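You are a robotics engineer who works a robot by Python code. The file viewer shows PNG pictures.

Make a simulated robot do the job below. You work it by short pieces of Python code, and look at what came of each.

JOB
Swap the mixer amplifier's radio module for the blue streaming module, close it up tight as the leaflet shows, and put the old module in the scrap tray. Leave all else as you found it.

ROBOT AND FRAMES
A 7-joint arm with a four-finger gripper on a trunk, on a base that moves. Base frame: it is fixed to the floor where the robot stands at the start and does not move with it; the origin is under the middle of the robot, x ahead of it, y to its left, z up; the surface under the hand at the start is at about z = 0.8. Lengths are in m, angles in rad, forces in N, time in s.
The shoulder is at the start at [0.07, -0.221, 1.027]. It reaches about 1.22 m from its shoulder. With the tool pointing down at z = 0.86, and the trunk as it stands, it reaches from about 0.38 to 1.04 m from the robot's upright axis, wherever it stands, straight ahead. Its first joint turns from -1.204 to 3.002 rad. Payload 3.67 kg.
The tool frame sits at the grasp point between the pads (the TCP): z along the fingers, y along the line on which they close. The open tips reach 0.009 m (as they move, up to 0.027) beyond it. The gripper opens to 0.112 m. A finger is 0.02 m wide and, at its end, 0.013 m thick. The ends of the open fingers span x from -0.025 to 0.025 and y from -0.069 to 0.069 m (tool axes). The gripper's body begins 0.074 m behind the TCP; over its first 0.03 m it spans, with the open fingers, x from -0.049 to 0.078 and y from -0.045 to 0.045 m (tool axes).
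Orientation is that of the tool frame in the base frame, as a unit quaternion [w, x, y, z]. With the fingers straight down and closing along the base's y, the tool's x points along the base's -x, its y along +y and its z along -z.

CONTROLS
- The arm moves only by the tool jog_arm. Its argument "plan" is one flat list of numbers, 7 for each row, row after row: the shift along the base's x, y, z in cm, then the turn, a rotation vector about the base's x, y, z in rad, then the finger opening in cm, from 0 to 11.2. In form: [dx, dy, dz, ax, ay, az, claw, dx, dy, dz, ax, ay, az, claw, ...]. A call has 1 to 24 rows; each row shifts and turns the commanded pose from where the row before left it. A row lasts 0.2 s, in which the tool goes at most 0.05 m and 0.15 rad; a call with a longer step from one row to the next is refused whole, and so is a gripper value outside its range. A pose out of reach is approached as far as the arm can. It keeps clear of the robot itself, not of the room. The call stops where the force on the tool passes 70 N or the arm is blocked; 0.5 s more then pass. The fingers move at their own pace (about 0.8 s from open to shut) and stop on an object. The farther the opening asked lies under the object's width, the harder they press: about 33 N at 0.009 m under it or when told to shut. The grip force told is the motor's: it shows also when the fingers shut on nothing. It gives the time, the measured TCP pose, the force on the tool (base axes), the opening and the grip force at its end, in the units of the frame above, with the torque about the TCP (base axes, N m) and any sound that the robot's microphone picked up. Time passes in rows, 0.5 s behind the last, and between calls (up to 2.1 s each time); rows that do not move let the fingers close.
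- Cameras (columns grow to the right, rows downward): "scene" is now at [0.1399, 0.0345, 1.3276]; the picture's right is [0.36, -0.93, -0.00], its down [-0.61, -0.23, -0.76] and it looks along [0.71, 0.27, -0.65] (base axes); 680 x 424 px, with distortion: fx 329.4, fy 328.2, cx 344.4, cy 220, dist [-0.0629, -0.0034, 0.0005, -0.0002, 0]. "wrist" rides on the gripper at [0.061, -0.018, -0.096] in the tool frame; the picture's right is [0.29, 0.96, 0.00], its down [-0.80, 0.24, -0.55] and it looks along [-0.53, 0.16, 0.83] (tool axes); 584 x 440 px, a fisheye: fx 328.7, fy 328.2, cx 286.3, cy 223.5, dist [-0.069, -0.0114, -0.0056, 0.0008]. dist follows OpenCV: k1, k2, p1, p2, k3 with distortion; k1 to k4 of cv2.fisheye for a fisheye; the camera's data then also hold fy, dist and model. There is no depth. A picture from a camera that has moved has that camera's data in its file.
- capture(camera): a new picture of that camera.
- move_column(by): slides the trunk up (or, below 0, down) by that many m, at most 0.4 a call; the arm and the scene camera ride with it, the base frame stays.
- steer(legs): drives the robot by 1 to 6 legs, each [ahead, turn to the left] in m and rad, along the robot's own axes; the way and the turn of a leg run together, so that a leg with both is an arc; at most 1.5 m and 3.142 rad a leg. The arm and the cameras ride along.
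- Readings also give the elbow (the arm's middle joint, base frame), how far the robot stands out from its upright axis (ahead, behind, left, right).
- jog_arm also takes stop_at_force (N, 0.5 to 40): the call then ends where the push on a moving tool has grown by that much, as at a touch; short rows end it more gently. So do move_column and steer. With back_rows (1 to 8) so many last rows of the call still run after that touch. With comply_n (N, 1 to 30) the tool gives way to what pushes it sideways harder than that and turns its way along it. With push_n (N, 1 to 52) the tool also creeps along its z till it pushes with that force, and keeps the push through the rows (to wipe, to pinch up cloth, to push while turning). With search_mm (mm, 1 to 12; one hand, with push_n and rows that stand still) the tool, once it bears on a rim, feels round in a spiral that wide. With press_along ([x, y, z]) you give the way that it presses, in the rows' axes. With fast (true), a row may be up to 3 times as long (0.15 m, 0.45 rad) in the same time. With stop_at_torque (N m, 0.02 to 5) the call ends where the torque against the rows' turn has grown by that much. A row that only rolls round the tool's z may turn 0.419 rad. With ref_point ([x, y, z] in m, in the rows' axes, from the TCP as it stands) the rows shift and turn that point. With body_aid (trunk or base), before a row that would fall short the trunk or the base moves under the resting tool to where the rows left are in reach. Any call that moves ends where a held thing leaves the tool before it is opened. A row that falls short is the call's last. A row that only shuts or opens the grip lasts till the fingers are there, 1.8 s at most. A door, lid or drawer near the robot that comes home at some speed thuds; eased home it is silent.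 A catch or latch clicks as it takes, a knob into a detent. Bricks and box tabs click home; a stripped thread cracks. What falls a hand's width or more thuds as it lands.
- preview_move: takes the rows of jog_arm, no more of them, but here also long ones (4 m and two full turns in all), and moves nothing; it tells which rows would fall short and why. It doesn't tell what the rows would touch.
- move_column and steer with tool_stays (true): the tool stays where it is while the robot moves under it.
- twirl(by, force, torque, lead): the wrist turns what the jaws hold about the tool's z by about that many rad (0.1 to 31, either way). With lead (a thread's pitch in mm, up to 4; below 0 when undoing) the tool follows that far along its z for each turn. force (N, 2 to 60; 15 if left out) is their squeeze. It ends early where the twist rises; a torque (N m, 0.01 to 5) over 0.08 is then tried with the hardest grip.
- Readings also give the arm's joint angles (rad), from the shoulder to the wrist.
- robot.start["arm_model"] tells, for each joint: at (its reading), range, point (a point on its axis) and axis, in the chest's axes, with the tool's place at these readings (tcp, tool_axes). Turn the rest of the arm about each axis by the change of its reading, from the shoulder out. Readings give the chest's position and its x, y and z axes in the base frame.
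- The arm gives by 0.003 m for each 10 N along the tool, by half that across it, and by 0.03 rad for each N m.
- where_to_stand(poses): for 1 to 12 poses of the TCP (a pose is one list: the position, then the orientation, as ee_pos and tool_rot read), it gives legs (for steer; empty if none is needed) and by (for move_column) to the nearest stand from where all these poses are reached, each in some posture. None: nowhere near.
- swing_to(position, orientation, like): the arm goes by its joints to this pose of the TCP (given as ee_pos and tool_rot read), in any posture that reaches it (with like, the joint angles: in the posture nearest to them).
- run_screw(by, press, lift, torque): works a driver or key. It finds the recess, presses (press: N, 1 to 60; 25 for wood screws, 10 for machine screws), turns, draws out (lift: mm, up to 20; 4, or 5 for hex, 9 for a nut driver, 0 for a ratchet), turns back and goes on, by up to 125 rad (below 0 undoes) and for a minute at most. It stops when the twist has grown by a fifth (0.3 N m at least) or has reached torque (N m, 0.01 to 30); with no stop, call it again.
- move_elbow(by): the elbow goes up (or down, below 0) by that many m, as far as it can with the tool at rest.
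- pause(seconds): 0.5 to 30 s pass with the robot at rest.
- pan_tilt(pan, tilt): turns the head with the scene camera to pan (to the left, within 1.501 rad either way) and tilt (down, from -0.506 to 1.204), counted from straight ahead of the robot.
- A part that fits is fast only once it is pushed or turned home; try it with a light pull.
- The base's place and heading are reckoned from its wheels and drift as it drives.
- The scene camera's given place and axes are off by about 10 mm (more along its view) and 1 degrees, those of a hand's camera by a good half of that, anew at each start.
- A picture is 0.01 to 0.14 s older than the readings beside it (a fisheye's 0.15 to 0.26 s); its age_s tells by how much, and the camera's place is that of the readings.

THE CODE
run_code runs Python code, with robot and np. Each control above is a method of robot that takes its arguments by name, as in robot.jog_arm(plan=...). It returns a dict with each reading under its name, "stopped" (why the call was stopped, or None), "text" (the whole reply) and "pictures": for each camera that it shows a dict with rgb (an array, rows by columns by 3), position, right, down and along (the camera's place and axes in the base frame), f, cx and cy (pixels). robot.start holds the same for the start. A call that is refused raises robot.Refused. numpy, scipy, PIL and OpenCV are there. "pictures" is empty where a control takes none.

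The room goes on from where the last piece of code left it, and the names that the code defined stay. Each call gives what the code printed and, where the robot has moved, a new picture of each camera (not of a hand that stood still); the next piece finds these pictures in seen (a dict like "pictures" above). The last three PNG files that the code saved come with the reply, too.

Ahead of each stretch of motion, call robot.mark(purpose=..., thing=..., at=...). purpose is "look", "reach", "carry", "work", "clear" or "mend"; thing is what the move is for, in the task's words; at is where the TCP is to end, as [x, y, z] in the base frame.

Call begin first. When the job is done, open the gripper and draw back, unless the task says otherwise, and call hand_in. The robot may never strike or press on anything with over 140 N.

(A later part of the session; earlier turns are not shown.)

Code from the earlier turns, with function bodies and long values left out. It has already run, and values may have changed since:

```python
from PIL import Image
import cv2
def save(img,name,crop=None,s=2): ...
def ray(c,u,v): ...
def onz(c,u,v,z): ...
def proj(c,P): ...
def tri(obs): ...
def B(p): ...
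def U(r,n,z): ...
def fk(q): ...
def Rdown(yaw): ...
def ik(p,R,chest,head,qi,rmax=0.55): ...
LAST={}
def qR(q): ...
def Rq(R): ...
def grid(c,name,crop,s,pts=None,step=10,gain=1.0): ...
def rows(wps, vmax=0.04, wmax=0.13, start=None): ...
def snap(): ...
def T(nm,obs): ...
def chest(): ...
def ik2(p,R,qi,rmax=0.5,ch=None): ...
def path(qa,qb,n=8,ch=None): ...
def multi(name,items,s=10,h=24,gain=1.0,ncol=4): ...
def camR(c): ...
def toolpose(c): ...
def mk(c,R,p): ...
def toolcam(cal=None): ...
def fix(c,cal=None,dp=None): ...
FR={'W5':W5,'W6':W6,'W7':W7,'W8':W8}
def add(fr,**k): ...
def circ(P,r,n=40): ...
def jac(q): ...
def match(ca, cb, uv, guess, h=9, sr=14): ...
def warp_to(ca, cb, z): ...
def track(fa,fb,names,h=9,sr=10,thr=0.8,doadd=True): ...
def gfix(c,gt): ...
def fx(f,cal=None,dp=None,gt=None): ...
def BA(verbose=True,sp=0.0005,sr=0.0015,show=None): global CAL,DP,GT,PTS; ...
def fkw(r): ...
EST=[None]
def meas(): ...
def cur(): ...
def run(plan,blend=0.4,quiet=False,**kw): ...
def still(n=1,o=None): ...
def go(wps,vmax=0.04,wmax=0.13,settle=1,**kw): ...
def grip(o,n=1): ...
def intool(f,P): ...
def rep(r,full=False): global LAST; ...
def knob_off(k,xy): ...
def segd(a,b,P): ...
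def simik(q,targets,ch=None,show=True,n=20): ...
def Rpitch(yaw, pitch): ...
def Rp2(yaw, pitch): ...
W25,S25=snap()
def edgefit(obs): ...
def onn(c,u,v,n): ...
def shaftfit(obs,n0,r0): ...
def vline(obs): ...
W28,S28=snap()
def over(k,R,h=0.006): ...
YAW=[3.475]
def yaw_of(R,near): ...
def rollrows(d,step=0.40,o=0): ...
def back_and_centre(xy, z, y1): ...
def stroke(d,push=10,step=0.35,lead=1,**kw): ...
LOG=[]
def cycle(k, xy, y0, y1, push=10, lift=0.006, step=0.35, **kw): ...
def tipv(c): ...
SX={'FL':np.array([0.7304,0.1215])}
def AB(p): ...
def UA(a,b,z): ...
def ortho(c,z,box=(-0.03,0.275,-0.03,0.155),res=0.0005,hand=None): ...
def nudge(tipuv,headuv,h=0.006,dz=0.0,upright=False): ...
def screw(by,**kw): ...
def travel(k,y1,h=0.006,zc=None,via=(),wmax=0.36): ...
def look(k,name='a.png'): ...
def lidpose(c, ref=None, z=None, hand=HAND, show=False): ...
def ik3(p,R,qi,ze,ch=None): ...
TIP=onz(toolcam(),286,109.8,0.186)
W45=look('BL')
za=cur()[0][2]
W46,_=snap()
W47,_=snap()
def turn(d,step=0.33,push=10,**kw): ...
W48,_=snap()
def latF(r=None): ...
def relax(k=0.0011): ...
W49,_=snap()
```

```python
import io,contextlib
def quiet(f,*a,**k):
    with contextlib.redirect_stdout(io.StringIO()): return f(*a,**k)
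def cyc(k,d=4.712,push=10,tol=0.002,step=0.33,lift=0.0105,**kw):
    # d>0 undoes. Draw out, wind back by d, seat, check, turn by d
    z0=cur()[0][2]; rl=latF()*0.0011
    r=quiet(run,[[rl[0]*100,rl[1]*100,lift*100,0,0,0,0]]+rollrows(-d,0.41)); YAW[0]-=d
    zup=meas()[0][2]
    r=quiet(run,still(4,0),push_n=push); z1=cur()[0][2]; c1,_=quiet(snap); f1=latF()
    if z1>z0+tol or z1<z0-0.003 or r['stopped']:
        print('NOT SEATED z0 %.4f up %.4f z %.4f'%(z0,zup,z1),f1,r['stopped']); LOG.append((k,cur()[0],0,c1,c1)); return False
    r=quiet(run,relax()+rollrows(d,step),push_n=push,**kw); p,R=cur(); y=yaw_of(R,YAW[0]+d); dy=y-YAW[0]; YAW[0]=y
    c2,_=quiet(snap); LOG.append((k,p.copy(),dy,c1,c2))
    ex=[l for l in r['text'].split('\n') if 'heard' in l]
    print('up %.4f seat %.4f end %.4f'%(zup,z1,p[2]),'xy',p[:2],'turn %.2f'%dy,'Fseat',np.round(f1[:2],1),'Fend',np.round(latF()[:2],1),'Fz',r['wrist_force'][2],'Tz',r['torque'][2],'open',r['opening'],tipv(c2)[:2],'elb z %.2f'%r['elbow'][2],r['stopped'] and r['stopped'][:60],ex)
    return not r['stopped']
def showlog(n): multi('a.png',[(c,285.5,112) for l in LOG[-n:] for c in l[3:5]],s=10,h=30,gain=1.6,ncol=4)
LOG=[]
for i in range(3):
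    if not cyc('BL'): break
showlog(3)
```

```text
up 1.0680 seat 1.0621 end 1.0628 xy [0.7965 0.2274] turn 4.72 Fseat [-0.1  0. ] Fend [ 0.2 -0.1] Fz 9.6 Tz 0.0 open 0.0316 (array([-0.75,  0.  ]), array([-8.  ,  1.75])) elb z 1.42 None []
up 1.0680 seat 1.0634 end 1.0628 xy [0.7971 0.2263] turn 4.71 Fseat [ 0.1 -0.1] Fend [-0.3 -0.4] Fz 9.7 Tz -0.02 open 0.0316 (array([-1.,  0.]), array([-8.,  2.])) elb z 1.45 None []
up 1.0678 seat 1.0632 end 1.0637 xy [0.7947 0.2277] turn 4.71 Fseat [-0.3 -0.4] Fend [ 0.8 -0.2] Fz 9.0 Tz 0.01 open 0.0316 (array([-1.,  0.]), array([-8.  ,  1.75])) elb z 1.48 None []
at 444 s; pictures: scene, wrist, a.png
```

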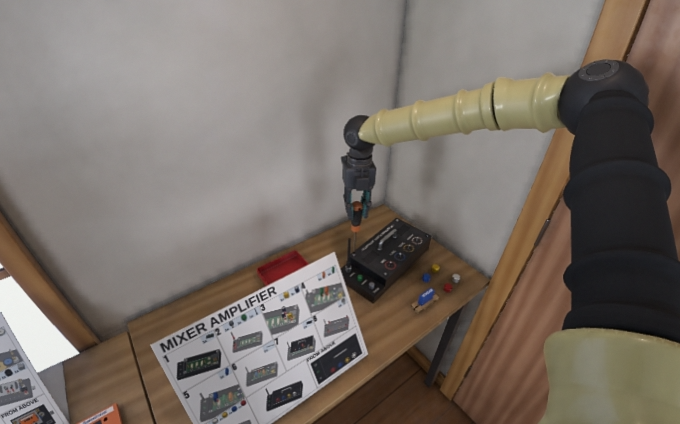

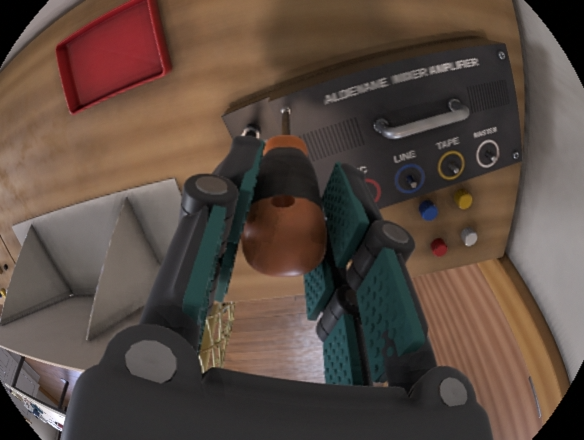

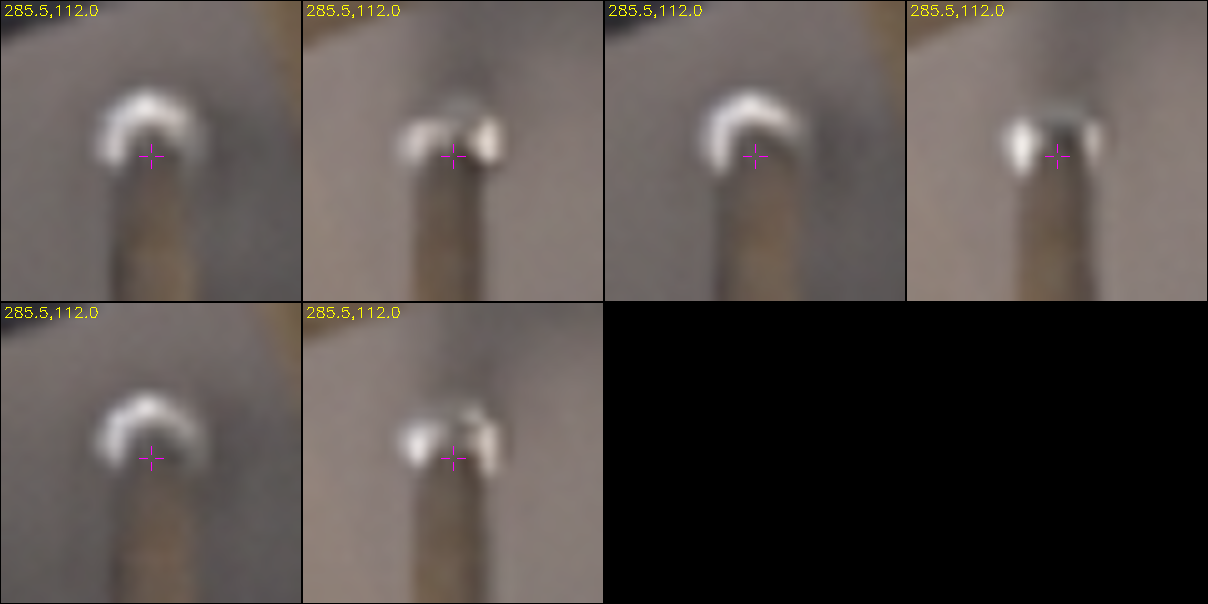

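```python
for i in range(3):
    if not cyc('BL'): break
showlog(3)
```

```text
up 1.0670 seat 1.0632 end 1.0628 xy [0.795  0.2287] turn 4.71 Fseat [-0.4 -0.5] Fend [ 0.3 -1. ] Fz 7.2 Tz -0.01 open 0.0316 (array([-1.5,  0. ]), array([-8.  ,  1.75])) elb z 1.49 None []
up 1.0692 seat 1.0627 end 1.0641 xy [0.7941 0.2274] turn 4.72 Fseat [-0.6 -0.2] Fend [1.  0.6] Fz 7.2 Tz -0.02 open 0.0316 (array([-0.75,  0.  ]), array([-8.  ,  1.25])) elb z 1.51 None []
up 1.0686 seat 1.0637 end 1.0631 xy [0.7949 0.2267] turn 4.71 Fseat [-0.3  0.1] Fend [0.1 1.3] Fz 7.6 Tz -0.02 open 0.0316 (array([-0.75,  0.  ]), array([-8.,  1.])) elb z 1.52 None []
at 469 s; pictures: scene, wrist, a.png
```

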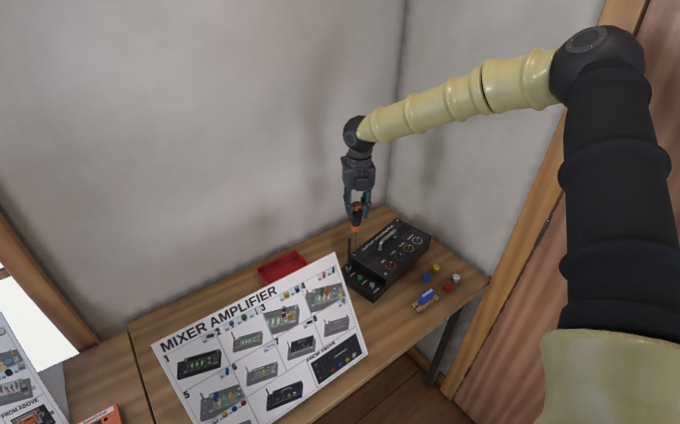

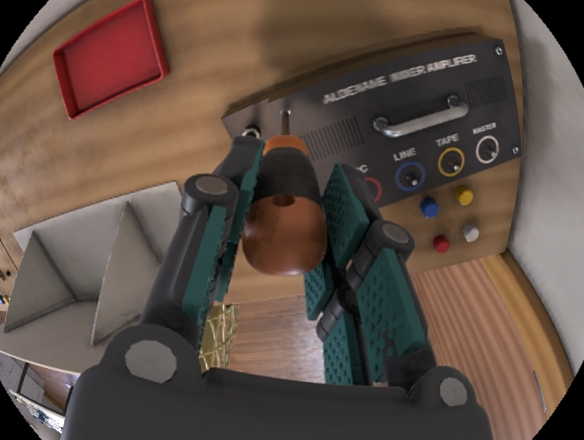

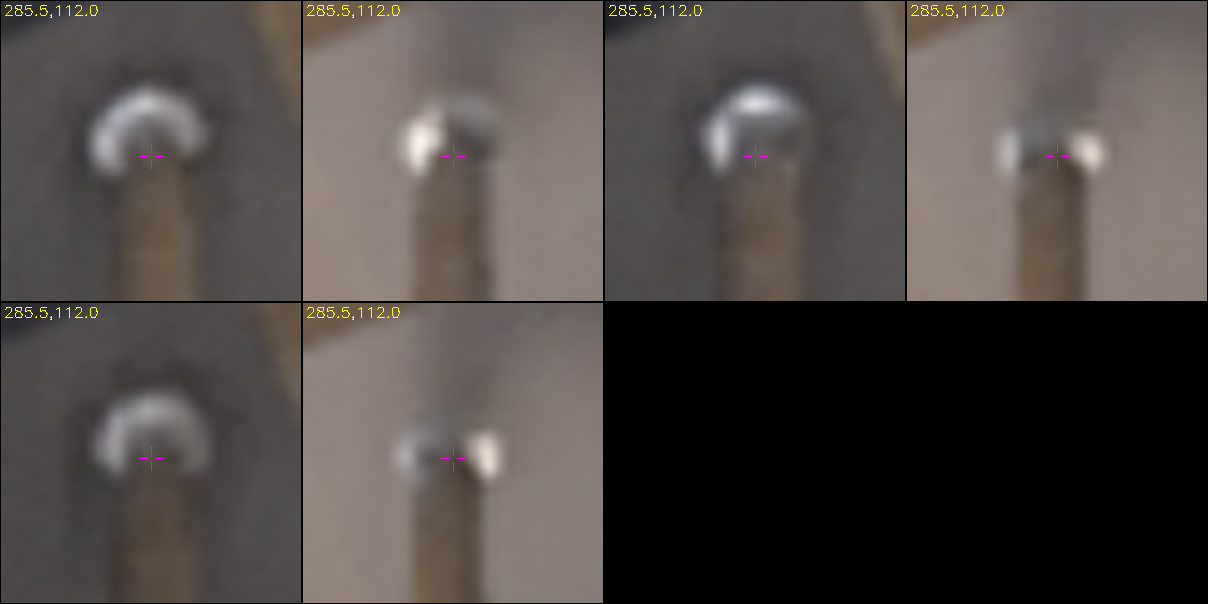

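```python
TIP=onz(toolcam(),285.3,111.3,0.186); print(TIP)
robot.mark(purpose="reach", thing="back right lid screw", at=[*SX['BR'],1.065])
def travel(k,y1,z=1.0665,zc=1.08,via=(),wmax=0.36,level=True):
    p,R=cur(); y0=yaw_of(R,YAW[0])
    tgt=np.array([*(np.array(SX[k])-(Rdown(y1)@TIP)[:2]),z])
    plan=rows([([*p[:2],zc+0.003],Rdown(y0),0)],vmax=0.015)
    pts=[np.array([*p[:2],zc])]+[np.array(v) for v in via]+[np.array([*tgt[:2],zc])]
    L=np.r_[0,np.cumsum([np.linalg.norm(b-a) for a,b in zip(pts,pts[1:])])]
    n=int(max(np.ceil(abs(y1-y0)/wmax),np.ceil(L[-1]/0.035)))
    P=np.array([np.interp(np.linspace(0,L[-1],n+1),L,np.array(pts)[:,i]) for i in range(3)]).T
    plan+=[[*((P[i+1]-P[i])*100),0,0,(y1-y0)/n,0] for i in range(n)]
    r=run(plan,fast=abs(y1-y0)/n>0.145); YAW[0]=y1; EST[0]=None
    if level and r['elbow'][2]>1.37: rep(robot.move_elbow(by=1.30-r['elbow'][2])); EST[0]=None
    return go([(tgt,Rdown(y1),0)],vmax=0.008,settle=2)
travel('BR',-1.6)
W50=look('BR'); FR['W50']=W50
```

```text
[0.0005 0.0002 0.186 ]
 | p [1.0041 0.0993 1.0769] B [0.6784 0.7469] yaw -1.596 z [ 0.004 -0.007 -1.   ] F [-0.2, -0.3, -1.0] T [0.04, -0.01, 0.02] open 0.0316 grip 32.6 elbB [0.37 0.43 1.49] q [ 2.02  0.3  -0.38  0.93  0.24 -1.08  1.65]
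   meas [1.0041 0.1002 1.0776] pred [1.0027 0.1    1.083 ]
 | p [1.0046 0.0989 1.0796] B [0.6791 0.7469] yaw -1.595 z [ 0.004 -0.007 -1.   ] F [0.1, -0.1, -1.1] T [0.01, 0.0, -0.03] open 0.0316 grip 32.8 elbB [0.25 0.52 1.32] q [ 1.59 -0.   -1.51  0.93  1.51 -1.53  1.28]
 | p [1.0027 0.0993 1.066 ] B [0.6774 0.7459] yaw -1.602 z [ 0.003  0.006 -1.   ] F [0.4, 0.8, -0.8] T [0.01, -0.1, -0.02] open 0.0316 grip 32.7 elbB [0.25 0.52 1.31] q [ 1.58 -0.01 -1.49  0.94  1.52 -1.51  1.28]
    ['mean force: [0.55, -0.17, -0.59]']
   meas [1.0025 0.0996 1.0658] pred [1.0027 0.1    1.0665]
snap 68
(array([-0.5, -3. ]), array([-8. , -4.5]), 0.99, 0.92)
at 477 s; pictures: scene, wrist, a.png
```

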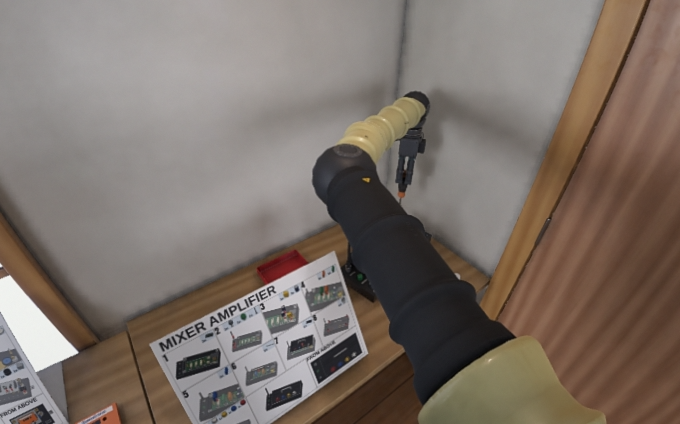

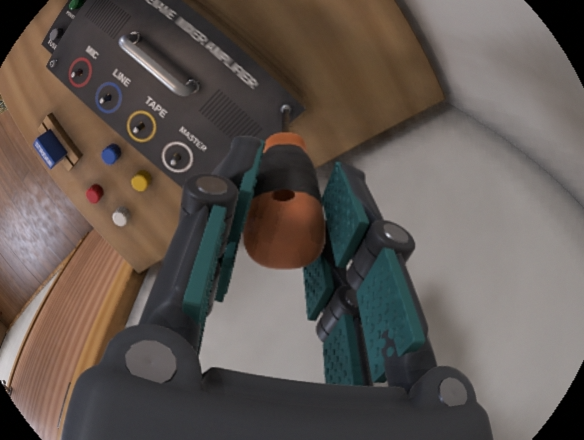

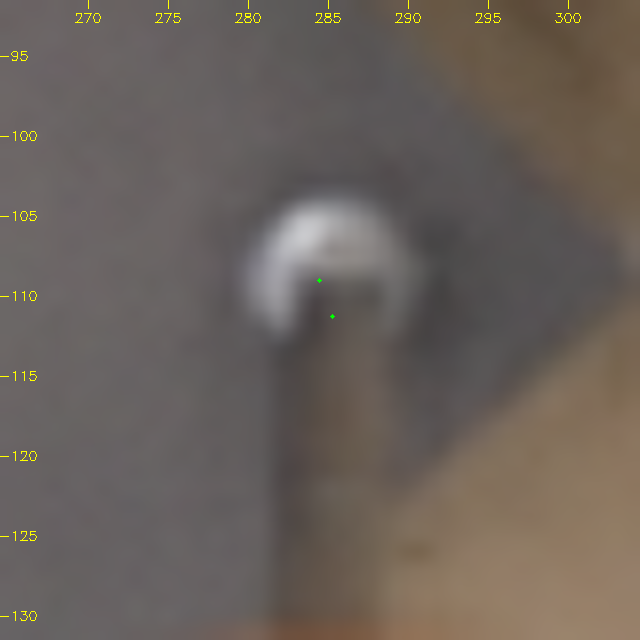

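```python
W51,S51=snap(); print(tipv(W51))
a=[W28,LOG[-1][4],W51]
ims=[cv2.resize((255*(c['rgb'][90:340,205:385]/255)**0.7).astype(np.uint8),None,fx=2.6,fy=2.6,interpolation=cv2.INTER_CUBIC) for c in a]
Image.fromarray(np.hstack(ims)).save('a.png')
grid(S51,'b.png',(380,120,440,230),9,gain=1.4)
grid(W51,'c.png',(30,0,330,200),4.5,step=20,gain=1.4)
t=toolcam()
for x,z in ((0.0155,0.0),(0.0127,0.058),(0.0127,0.08)): print(proj(t,[[x,0,z],[x,0,z+0.001],[x+0.001,0,z]]))
```

```text
snap 69
(array([-0.5, -3. ]), array([-8. , -4.5]), 0.99, 0.92)
[[296.5919 201.1687]
 [296.5098 199.7574]
 [297.4599 198.8024]]
[[291.5397 149.3793]
 [291.5073 148.697 ]
 [292.1159 147.6592]]
[[290.896  135.9579]
 [290.8698 135.4186]
 [291.4081 134.4103]]
at 477 s; pictures: a.png, b.png, c.png
```

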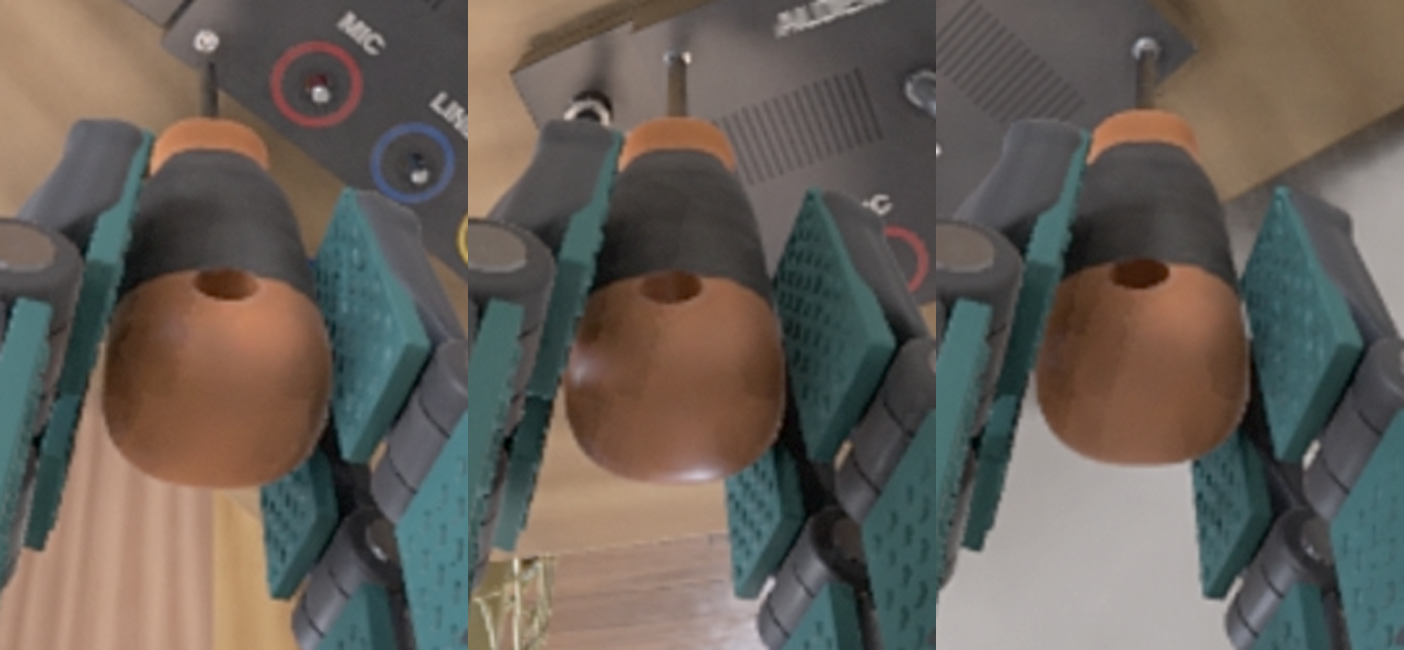

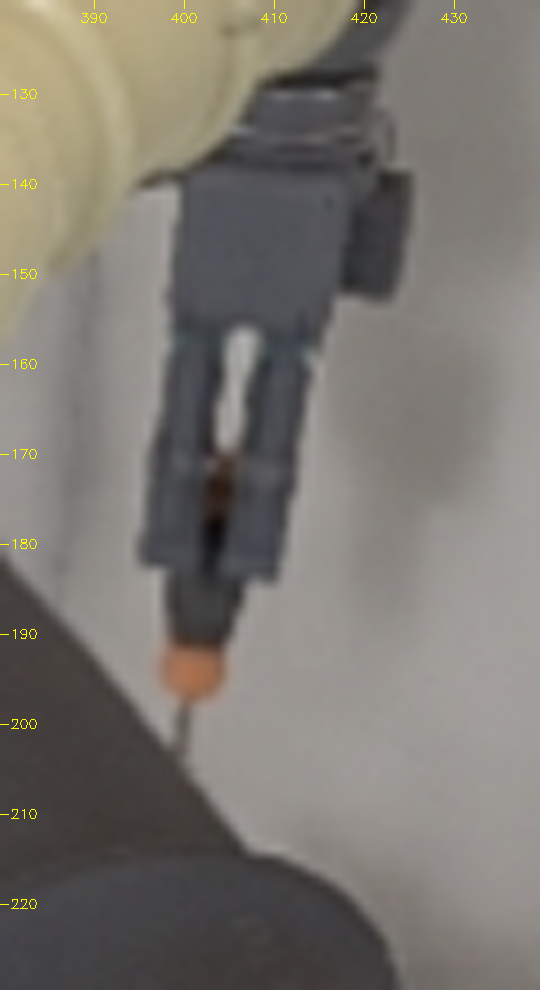

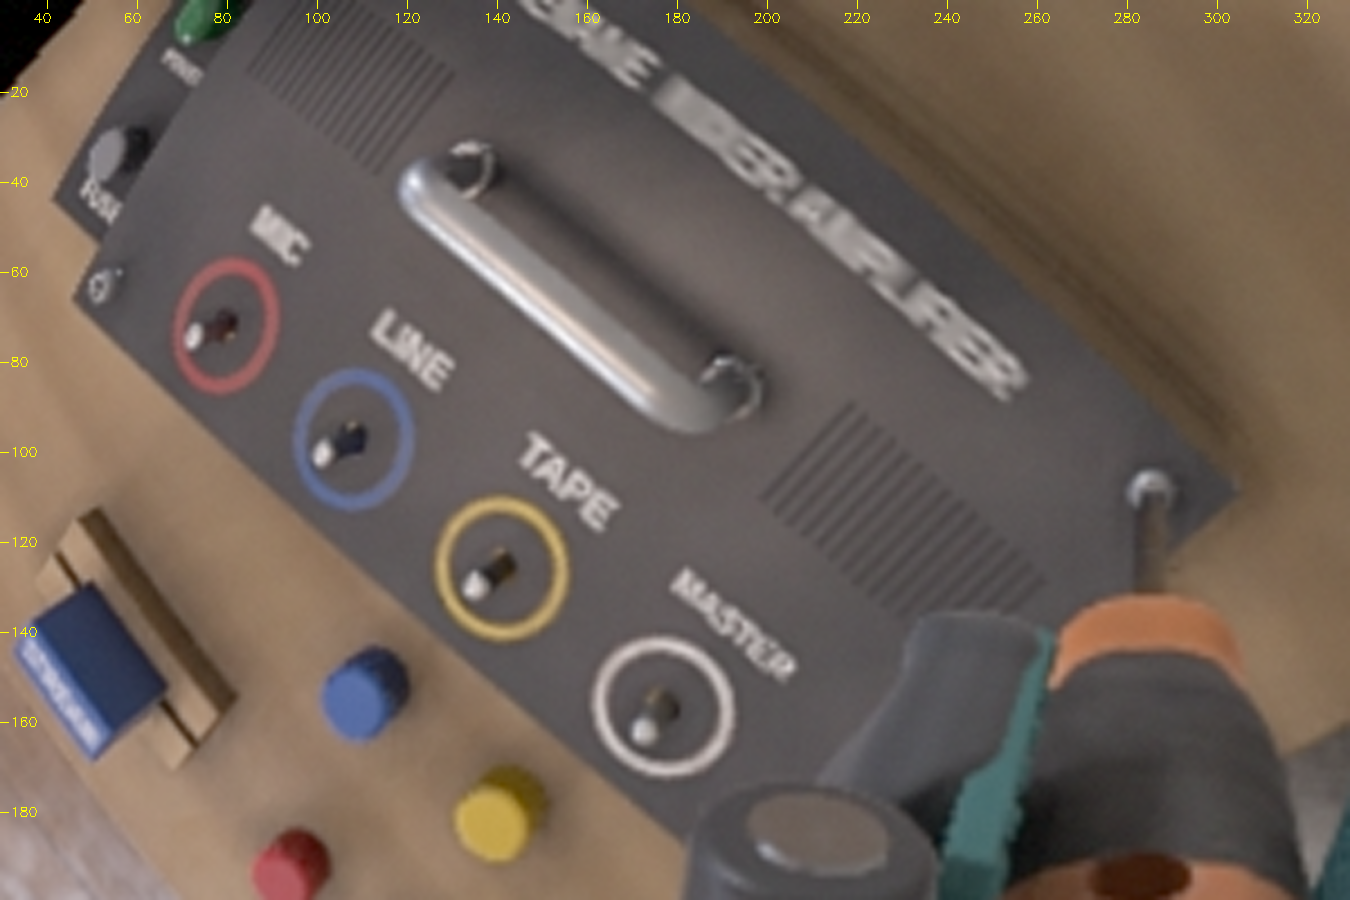

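```python
robot.mark(purpose="work", thing="back right lid screw", at=[*SX['BR'],1.062])
r=run(still(4,0),push_n=12); Wa,_=snap(); print(latF())
r=run(relax()+rollrows(1.2,0.15),push_n=14); YAW[0]+=1.2
Wb,_=snap(); print(tipv(Wb),latF())
multi('a.png',[(W51,285.5,110),(Wa,285.5,110),(Wb,285.5,110)],s=14,h=30,gain=1.6,ncol=3)
```

```text
| p [1.0019 0.0987 1.0653] B [0.6772 0.7449] yaw -1.605 z [ 0.008 -0.003 -1.   ] F [0.4, 0.5, 11.8] T [0.01, -0.2, -0.05] open 0.0316 grip 33.2 elbB [0.25 0.52 1.31] q [ 1.58 -0.01 -1.49  0.94  1.51 -1.51  1.28]
    ['mean force: [0.87, -0.28, 9.19]']
   meas [1.0019 0.0998 1.0651] pred [1.0026 0.0999 1.0662]
snap 70
[1.0753 0.0538 0.    ]
 | p [1.0035 0.0989 1.0643] B [0.6783 0.7462] yaw -0.409 z [ 0.004  0.001 -1.   ] F [1.3, -0.2, 12.6] T [-0.03, -0.11, 0.02] open 0.0316 grip 32.3 elbB [0.26 0.52 1.33] q [ 1.64  0.01 -1.37  0.93  1.4  -1.45  0.09]
   meas [1.0034 0.0992 1.0641] pred [1.0031 0.0998 1.0651]
snap 71
(array([-1.25, -3.  ]), array([-7.5 , -4.25]), 0.99, 0.93) [ 0.5914 -0.1613  0.    ]
at 481 s; pictures: scene, wrist, a.png
```

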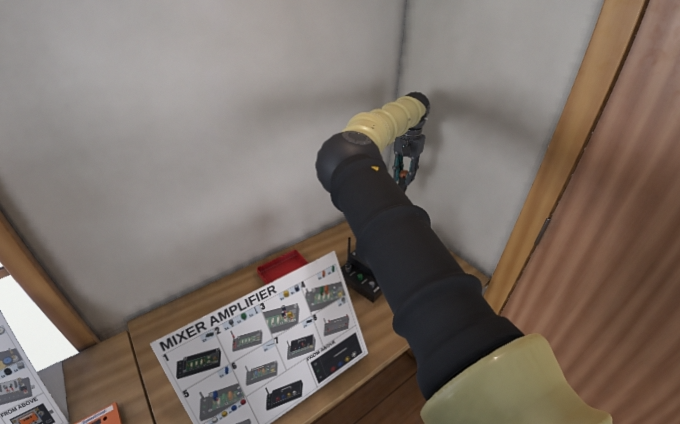

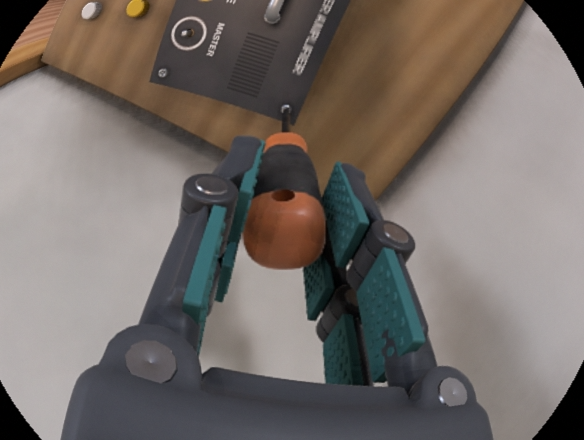

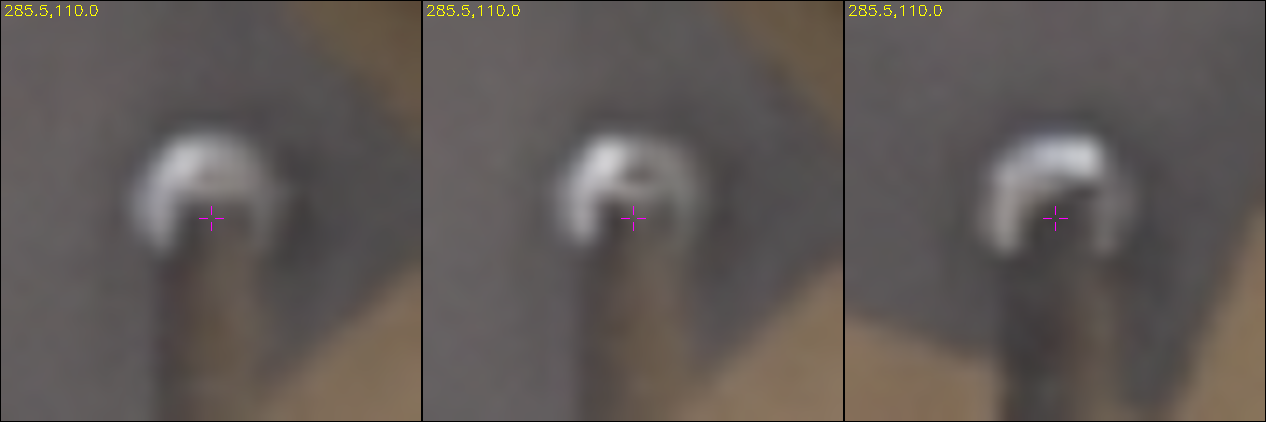

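```python
r=run(relax()+rollrows(2.4,0.3),push_n=10); YAW[0]+=2.4
Wb,_=snap(); print(tipv(Wb),latF())
LOG=[]
for i in range(3):
    if not cyc('BR'): break
showlog(3)
```

```text
| p [1.0039 0.0987 1.0648] B [0.6787 0.7463] yaw 1.991 z [ 0.001  0.002 -1.   ] F [0.0, -0.4, 9.4] T [0.06, -0.13, 0.01] open 0.0316 grip 32.7 elbB [0.28 0.5  1.4 ] q [ 1.78  0.06 -1.06  0.93  1.08 -1.3  -2.25]
   meas [1.004  0.0986 1.0644] pred [1.0041 0.0991 1.0641]
snap 72
(array([-0.75, -2.5 ]), array([-7.5 , -4.75]), 0.98, 0.93) [0.6989 0.3226 0.    ]
up 1.0689 seat 1.0654 end 1.0648 xy [1.0039 0.0997] turn 4.71 Fseat [-0.3 -0.3] Fend [-0.9  0.2] Fz 13.0 Tz -0.02 open 0.0316 (array([-1.  , -2.75]), array([-7.75, -4.5 ])) elb z 1.46 None []
up 1.0684 seat 1.0655 end 1.0658 xy [1.0041 0.0999] turn 4.71 Fseat [-0.1  0.3] Fend [-0.4 -0.6] Fz 12.2 Tz -0.01 open 0.0316 (array([-1.25, -2.75]), array([-7.75, -4.5 ])) elb z 1.48 None []
up 1.0696 seat 1.0662 end 1.0664 xy [1.005  0.0996] turn 4.71 Fseat [0.1 0.3] Fend [-0.9 -0.4] Fz 9.6 Tz -0.01 open 0.0316 (array([-0.75, -2.5 ]), array([-7.5 , -4.75])) elb z 1.49 None []
at 507 s; pictures: scene, wrist, a.png
```

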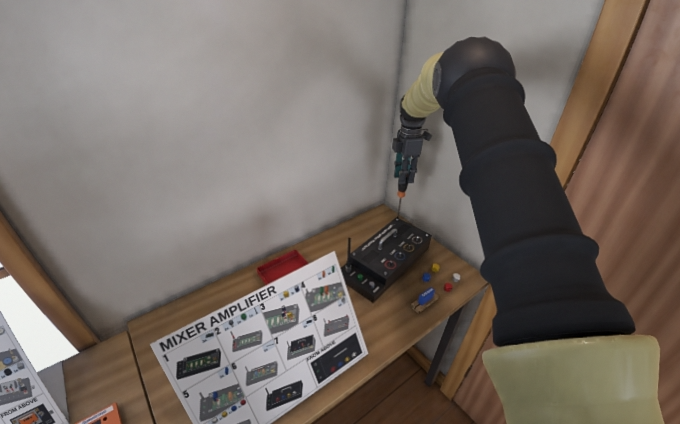

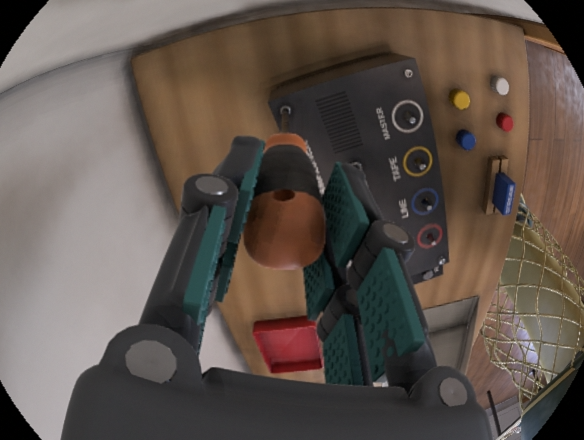

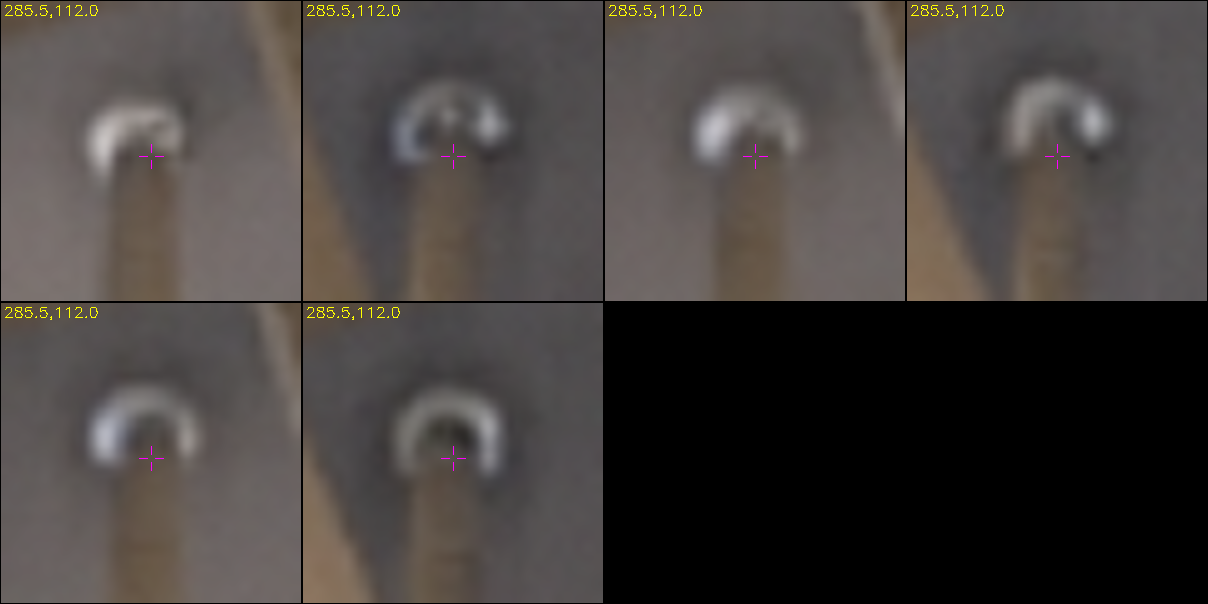

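```python
for i in range(4):
    if not cyc('BR'): break
showlog(4)
c,s=snap()
ims=[cv2.resize((255*(x['rgb'][205:305,335:440]/255)**0.6).astype(np.uint8),None,fx=6.5,fy=6.5,interpolation=cv2.INTER_CUBIC) for x in (S25,s)]
Image.fromarray(np.hstack(ims)).save('b.png')
```

```text
up 1.0710 seat 1.0661 end 1.0668 xy [1.0027 0.0986] turn 4.71 Fseat [0.9 0.2] Fend [ 0.9 -0.3] Fz 6.2 Tz -0.03 open 0.0316 (array([-0.5, -2.5]), array([-7.25, -5.  ])) elb z 1.49 None []
NOT SEATED z0 1.0668 up 1.0719 z 1.0694 [ 0.3763 -0.3226  0.    ] None
snap 82
at 521 s; pictures: scene, wrist, a.png, b.png
```

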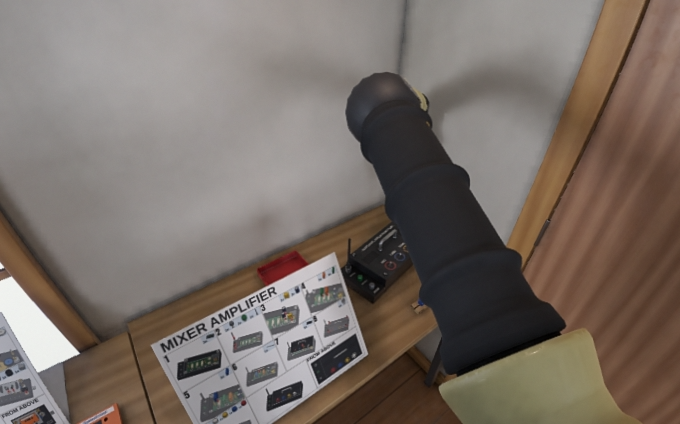

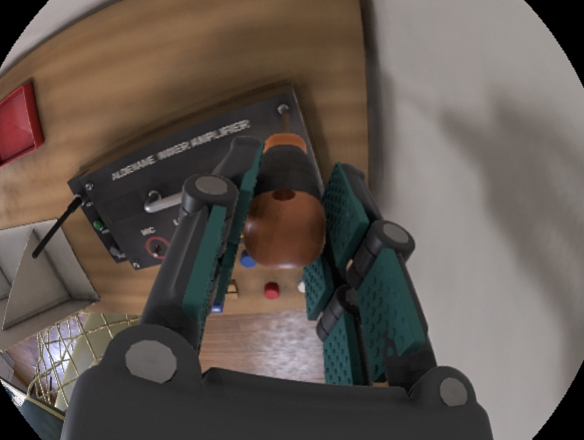

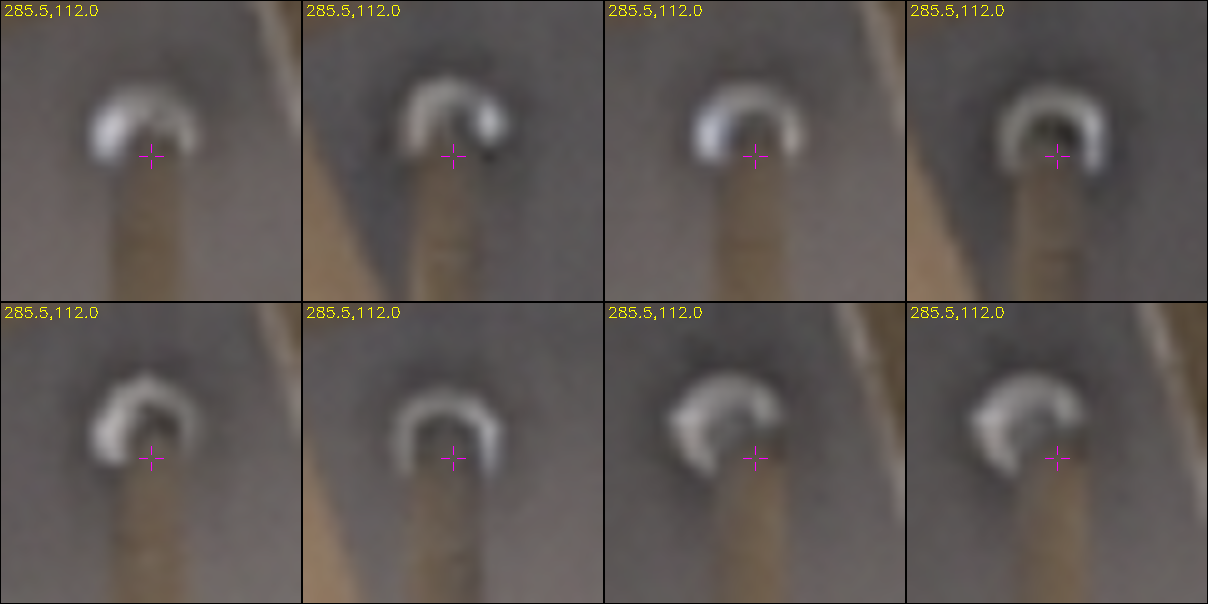

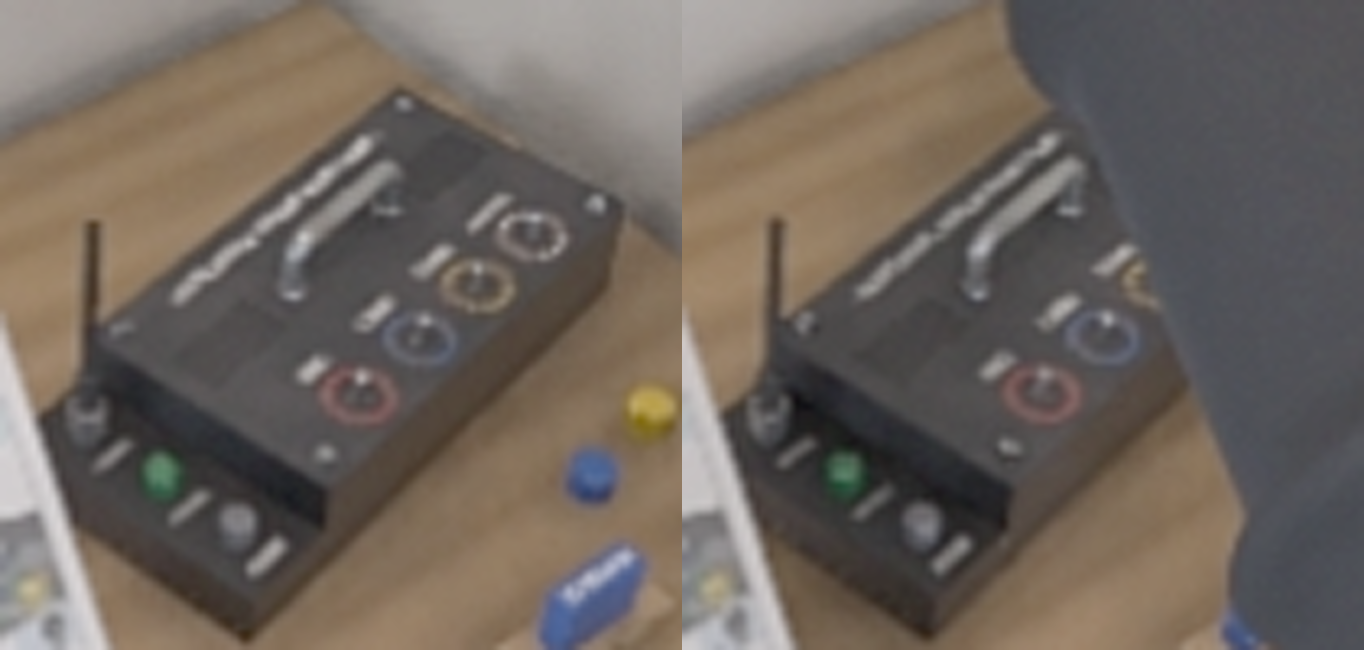

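```python
Wc=c
def reseat(tipuv,headuv,push=10):
    t=toolcam(); a=onz(t,*tipuv,0.19); b=onz(t,*headuv,0.19)
    p,R=cur(); dl=R@np.array([*(b-a)[:2],0])+latF()*0.0011; print('nudge',dl)
    quiet(run,[[0,0,0.55,0,0,0,0],[dl[0]*100,dl[1]*100,0,0,0,0,0]]+still(1,0))
    r=run(still(4,0),push_n=push); return quiet(snap)[0]
c1=reseat((285.3,110),(282.7,108.5))
if cur()[0][2]<1.0683:
    r=run(relax()+rollrows(4.712,0.33),push_n=10); YAW[0]+=4.712
c2=quiet(snap)[0]
multi('a.png',[(Wc,285.5,110),(c1,285.5,110),(c2,285.5,110)],s=14,h=30,gain=1.6,ncol=3)
cc=lidpose(fix(Wc),show=True)
grid(Wc,'b.png',(70,170,150,280),10,proj(cc,[PTS[k]+[0,0,z] for k in('FL','BL') for z in (0,0.002,0.004,0.006)]),step=10,gain=1.6)
```

```text
nudge [-0.      0.0024 -0.    ]
 | p [1.0032 0.1007 1.0662] B [0.6768 0.7473] yaw -2.714 z [ 0.006 -0.001 -1.   ] F [-0.4, -1.4, 8.8] T [-0.08, -0.05, 0.03] open 0.0316 grip 32.7 elbB [0.3  0.49 1.44] q [ 1.86  0.11 -0.86  0.93  0.86 -1.2   2.52]
    ['mean force: [-0.1, -0.17, 6.26]']
   meas [1.0034 0.101  1.067 ] pred [1.0041 0.1007 1.0727]
 | p [1.0052 0.1006 1.0676] B [0.6784 0.7486] yaw 1.991 z [-0.003 -0.001 -1.   ] F [-0.4, -0.3, 9.3] T [0.02, 0.2, -0.03] open 0.0316 grip 32.8 elbB [0.43 0.38 1.48] q [ 2.03  0.48 -0.02  0.91 -0.22 -1.08 -1.73]
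   meas [1.0054 0.1004 1.0681] pred [1.0034 0.101  1.067 ]
0.046 0.12 2.7 -0.8 0.98
0.1 0.12 2.1 -0.8 0.99
lidpose 2 [ 0.0024  0.0021 -0.001  -0.0003  0.0008  0.0004] rms 0.10
at 527 s; pictures: scene, wrist, a.png, b.png
```

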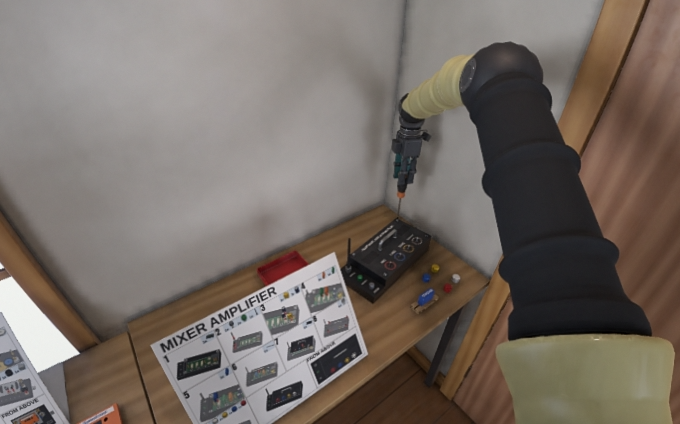

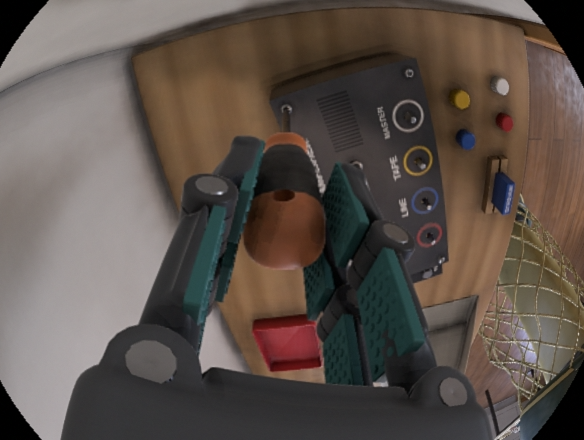

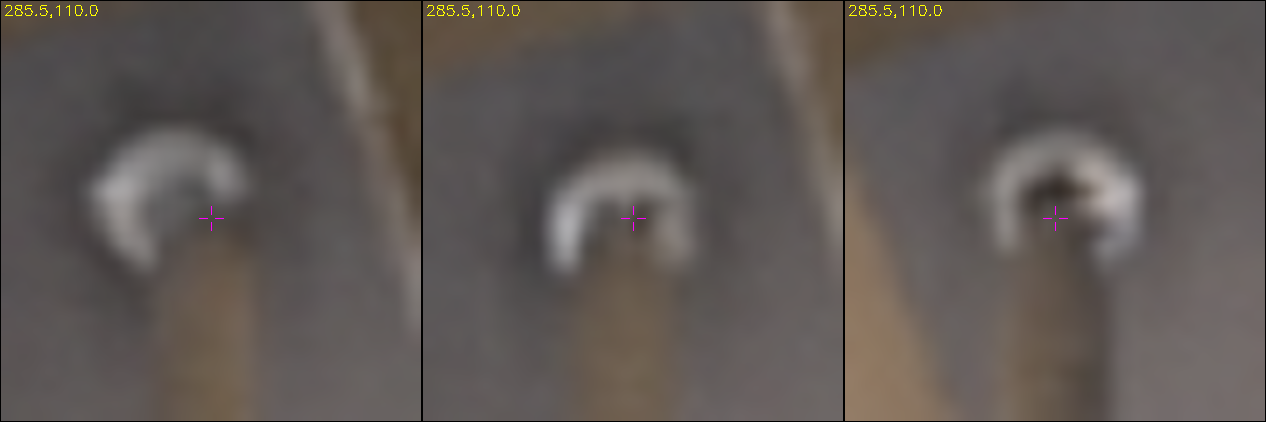

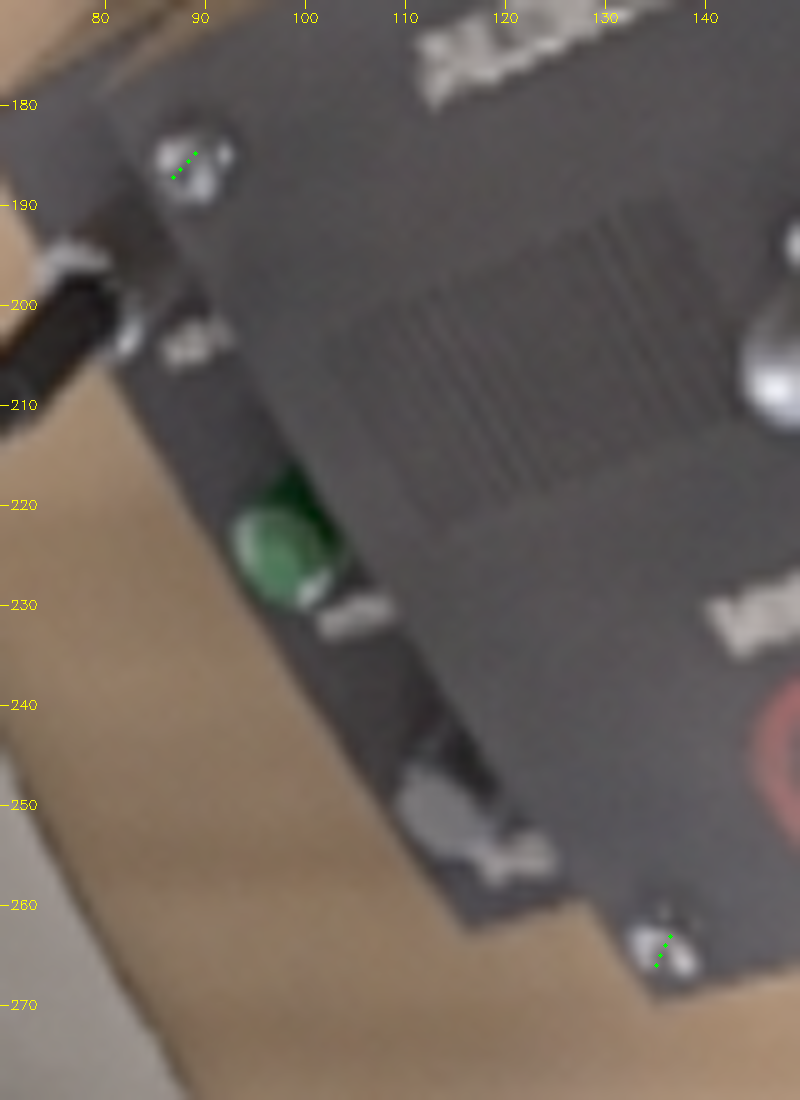

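```python
cyc('BR',tol=0.0012); showlog(1)
```

```text
up 1.0723 seat 1.0679 end 1.0673 xy [1.0046 0.1011] turn 4.71 Fseat [-0.3 -0.2] Fend [-0.2 -0.3] Fz 7.4 Tz -0.02 open 0.0316 (array([-1., -3.]), array([-7.75, -4.5 ])) elb z 1.48 None []
at 535 s; pictures: scene, wrist, a.png
```

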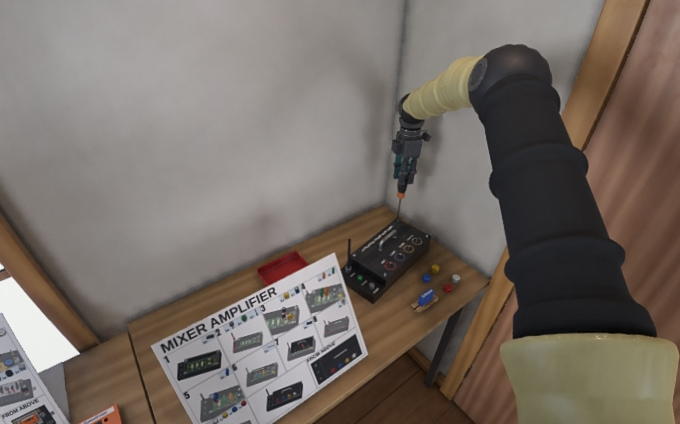

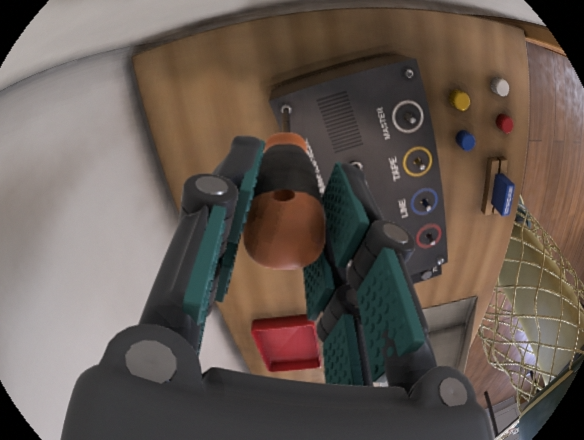

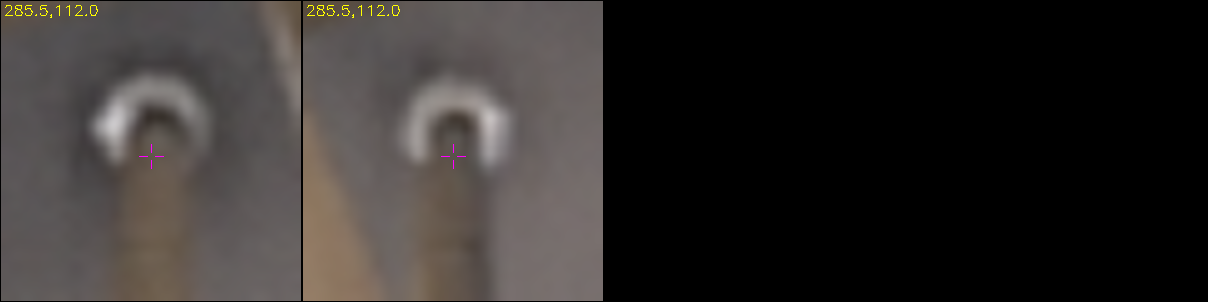

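```python
def travel(k,y1,z=1.0705,zc=1.083,via=()):
    p,R=cur(); y0=yaw_of(R,YAW[0])
    tgt=np.array([*(np.array(SX[k])-(Rdown(y1)@TIP)[:2]),z])
    pts=[np.array([*p[:2],zc])]+[np.array(v) for v in via]+[np.array([*tgt[:2],zc])]
    L=np.r_[0,np.cumsum([np.linalg.norm(b-a) for a,b in zip(pts,pts[1:])])]
    n=int(np.ceil(L[-1]/0.03)); dy=np.clip(y1-y0,-0.14*n,0.14*n); pre=y1-y0-dy
    plan=rows([([*p[:2],zc+0.003],Rdown(y0),0)],vmax=0.008)+(rollrows(pre) if abs(pre)>0.01 else [])
    P=np.array([np.interp(np.linspace(0,L[-1],n+1),L,np.array(pts)[:,i]) for i in range(3)]).T
    plan+=[[*((P[i+1]-P[i])*100),0,0,dy/n,0] for i in range(n)]
    r=run(plan); YAW[0]=y1; EST[0]=None
    return go([(tgt,Rdown(y1),0)],vmax=0.006,settle=2)
TIP=onz(toolcam(),285.4,109.3,0.19); print(TIP)
robot.mark(purpose="reach", thing="front right lid screw", at=[*SX['FR'],1.07])
travel('FR',-2.15)
W52=look('FR')
```

```text
[0.0014 0.     0.19  ]
 | p [ 0.9374 -0.0087  1.0802] B [0.7014 0.622 ] yaw -2.144 z [-0.004 -0.    -1.   ] F [0.3, 0.0, -0.2] T [-0.03, 0.0, -0.01] open 0.0316 grip 32.6 elbB [0.32 0.44 1.54] q [ 2.08  0.19 -0.72  1.26  0.65 -1.    1.82]
   meas [ 0.9373 -0.0079  1.0802] pred [ 0.9376 -0.0067  1.086 ]
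 | p [ 0.9364 -0.008   1.0716] B [0.7001 0.6219] yaw -2.154 z [ 0.002  0.001 -1.   ] F [0.3, -0.2, -0.6] T [0.01, -0.02, 0.01] open 0.0316 grip 33.3 elbB [0.32 0.44 1.53] q [ 2.07  0.19 -0.72  1.27  0.65 -0.99  1.82]
    ['mean force: [0.0, 0.41, -1.13]']
   meas [ 0.9368 -0.0061  1.0715] pred [ 0.9376 -0.0067  1.0705]
snap 87
(array([ 1., -3.]), array([-8. , -4.5]), 0.98, 0.96)
at 540 s; pictures: scene, wrist, a.png
```

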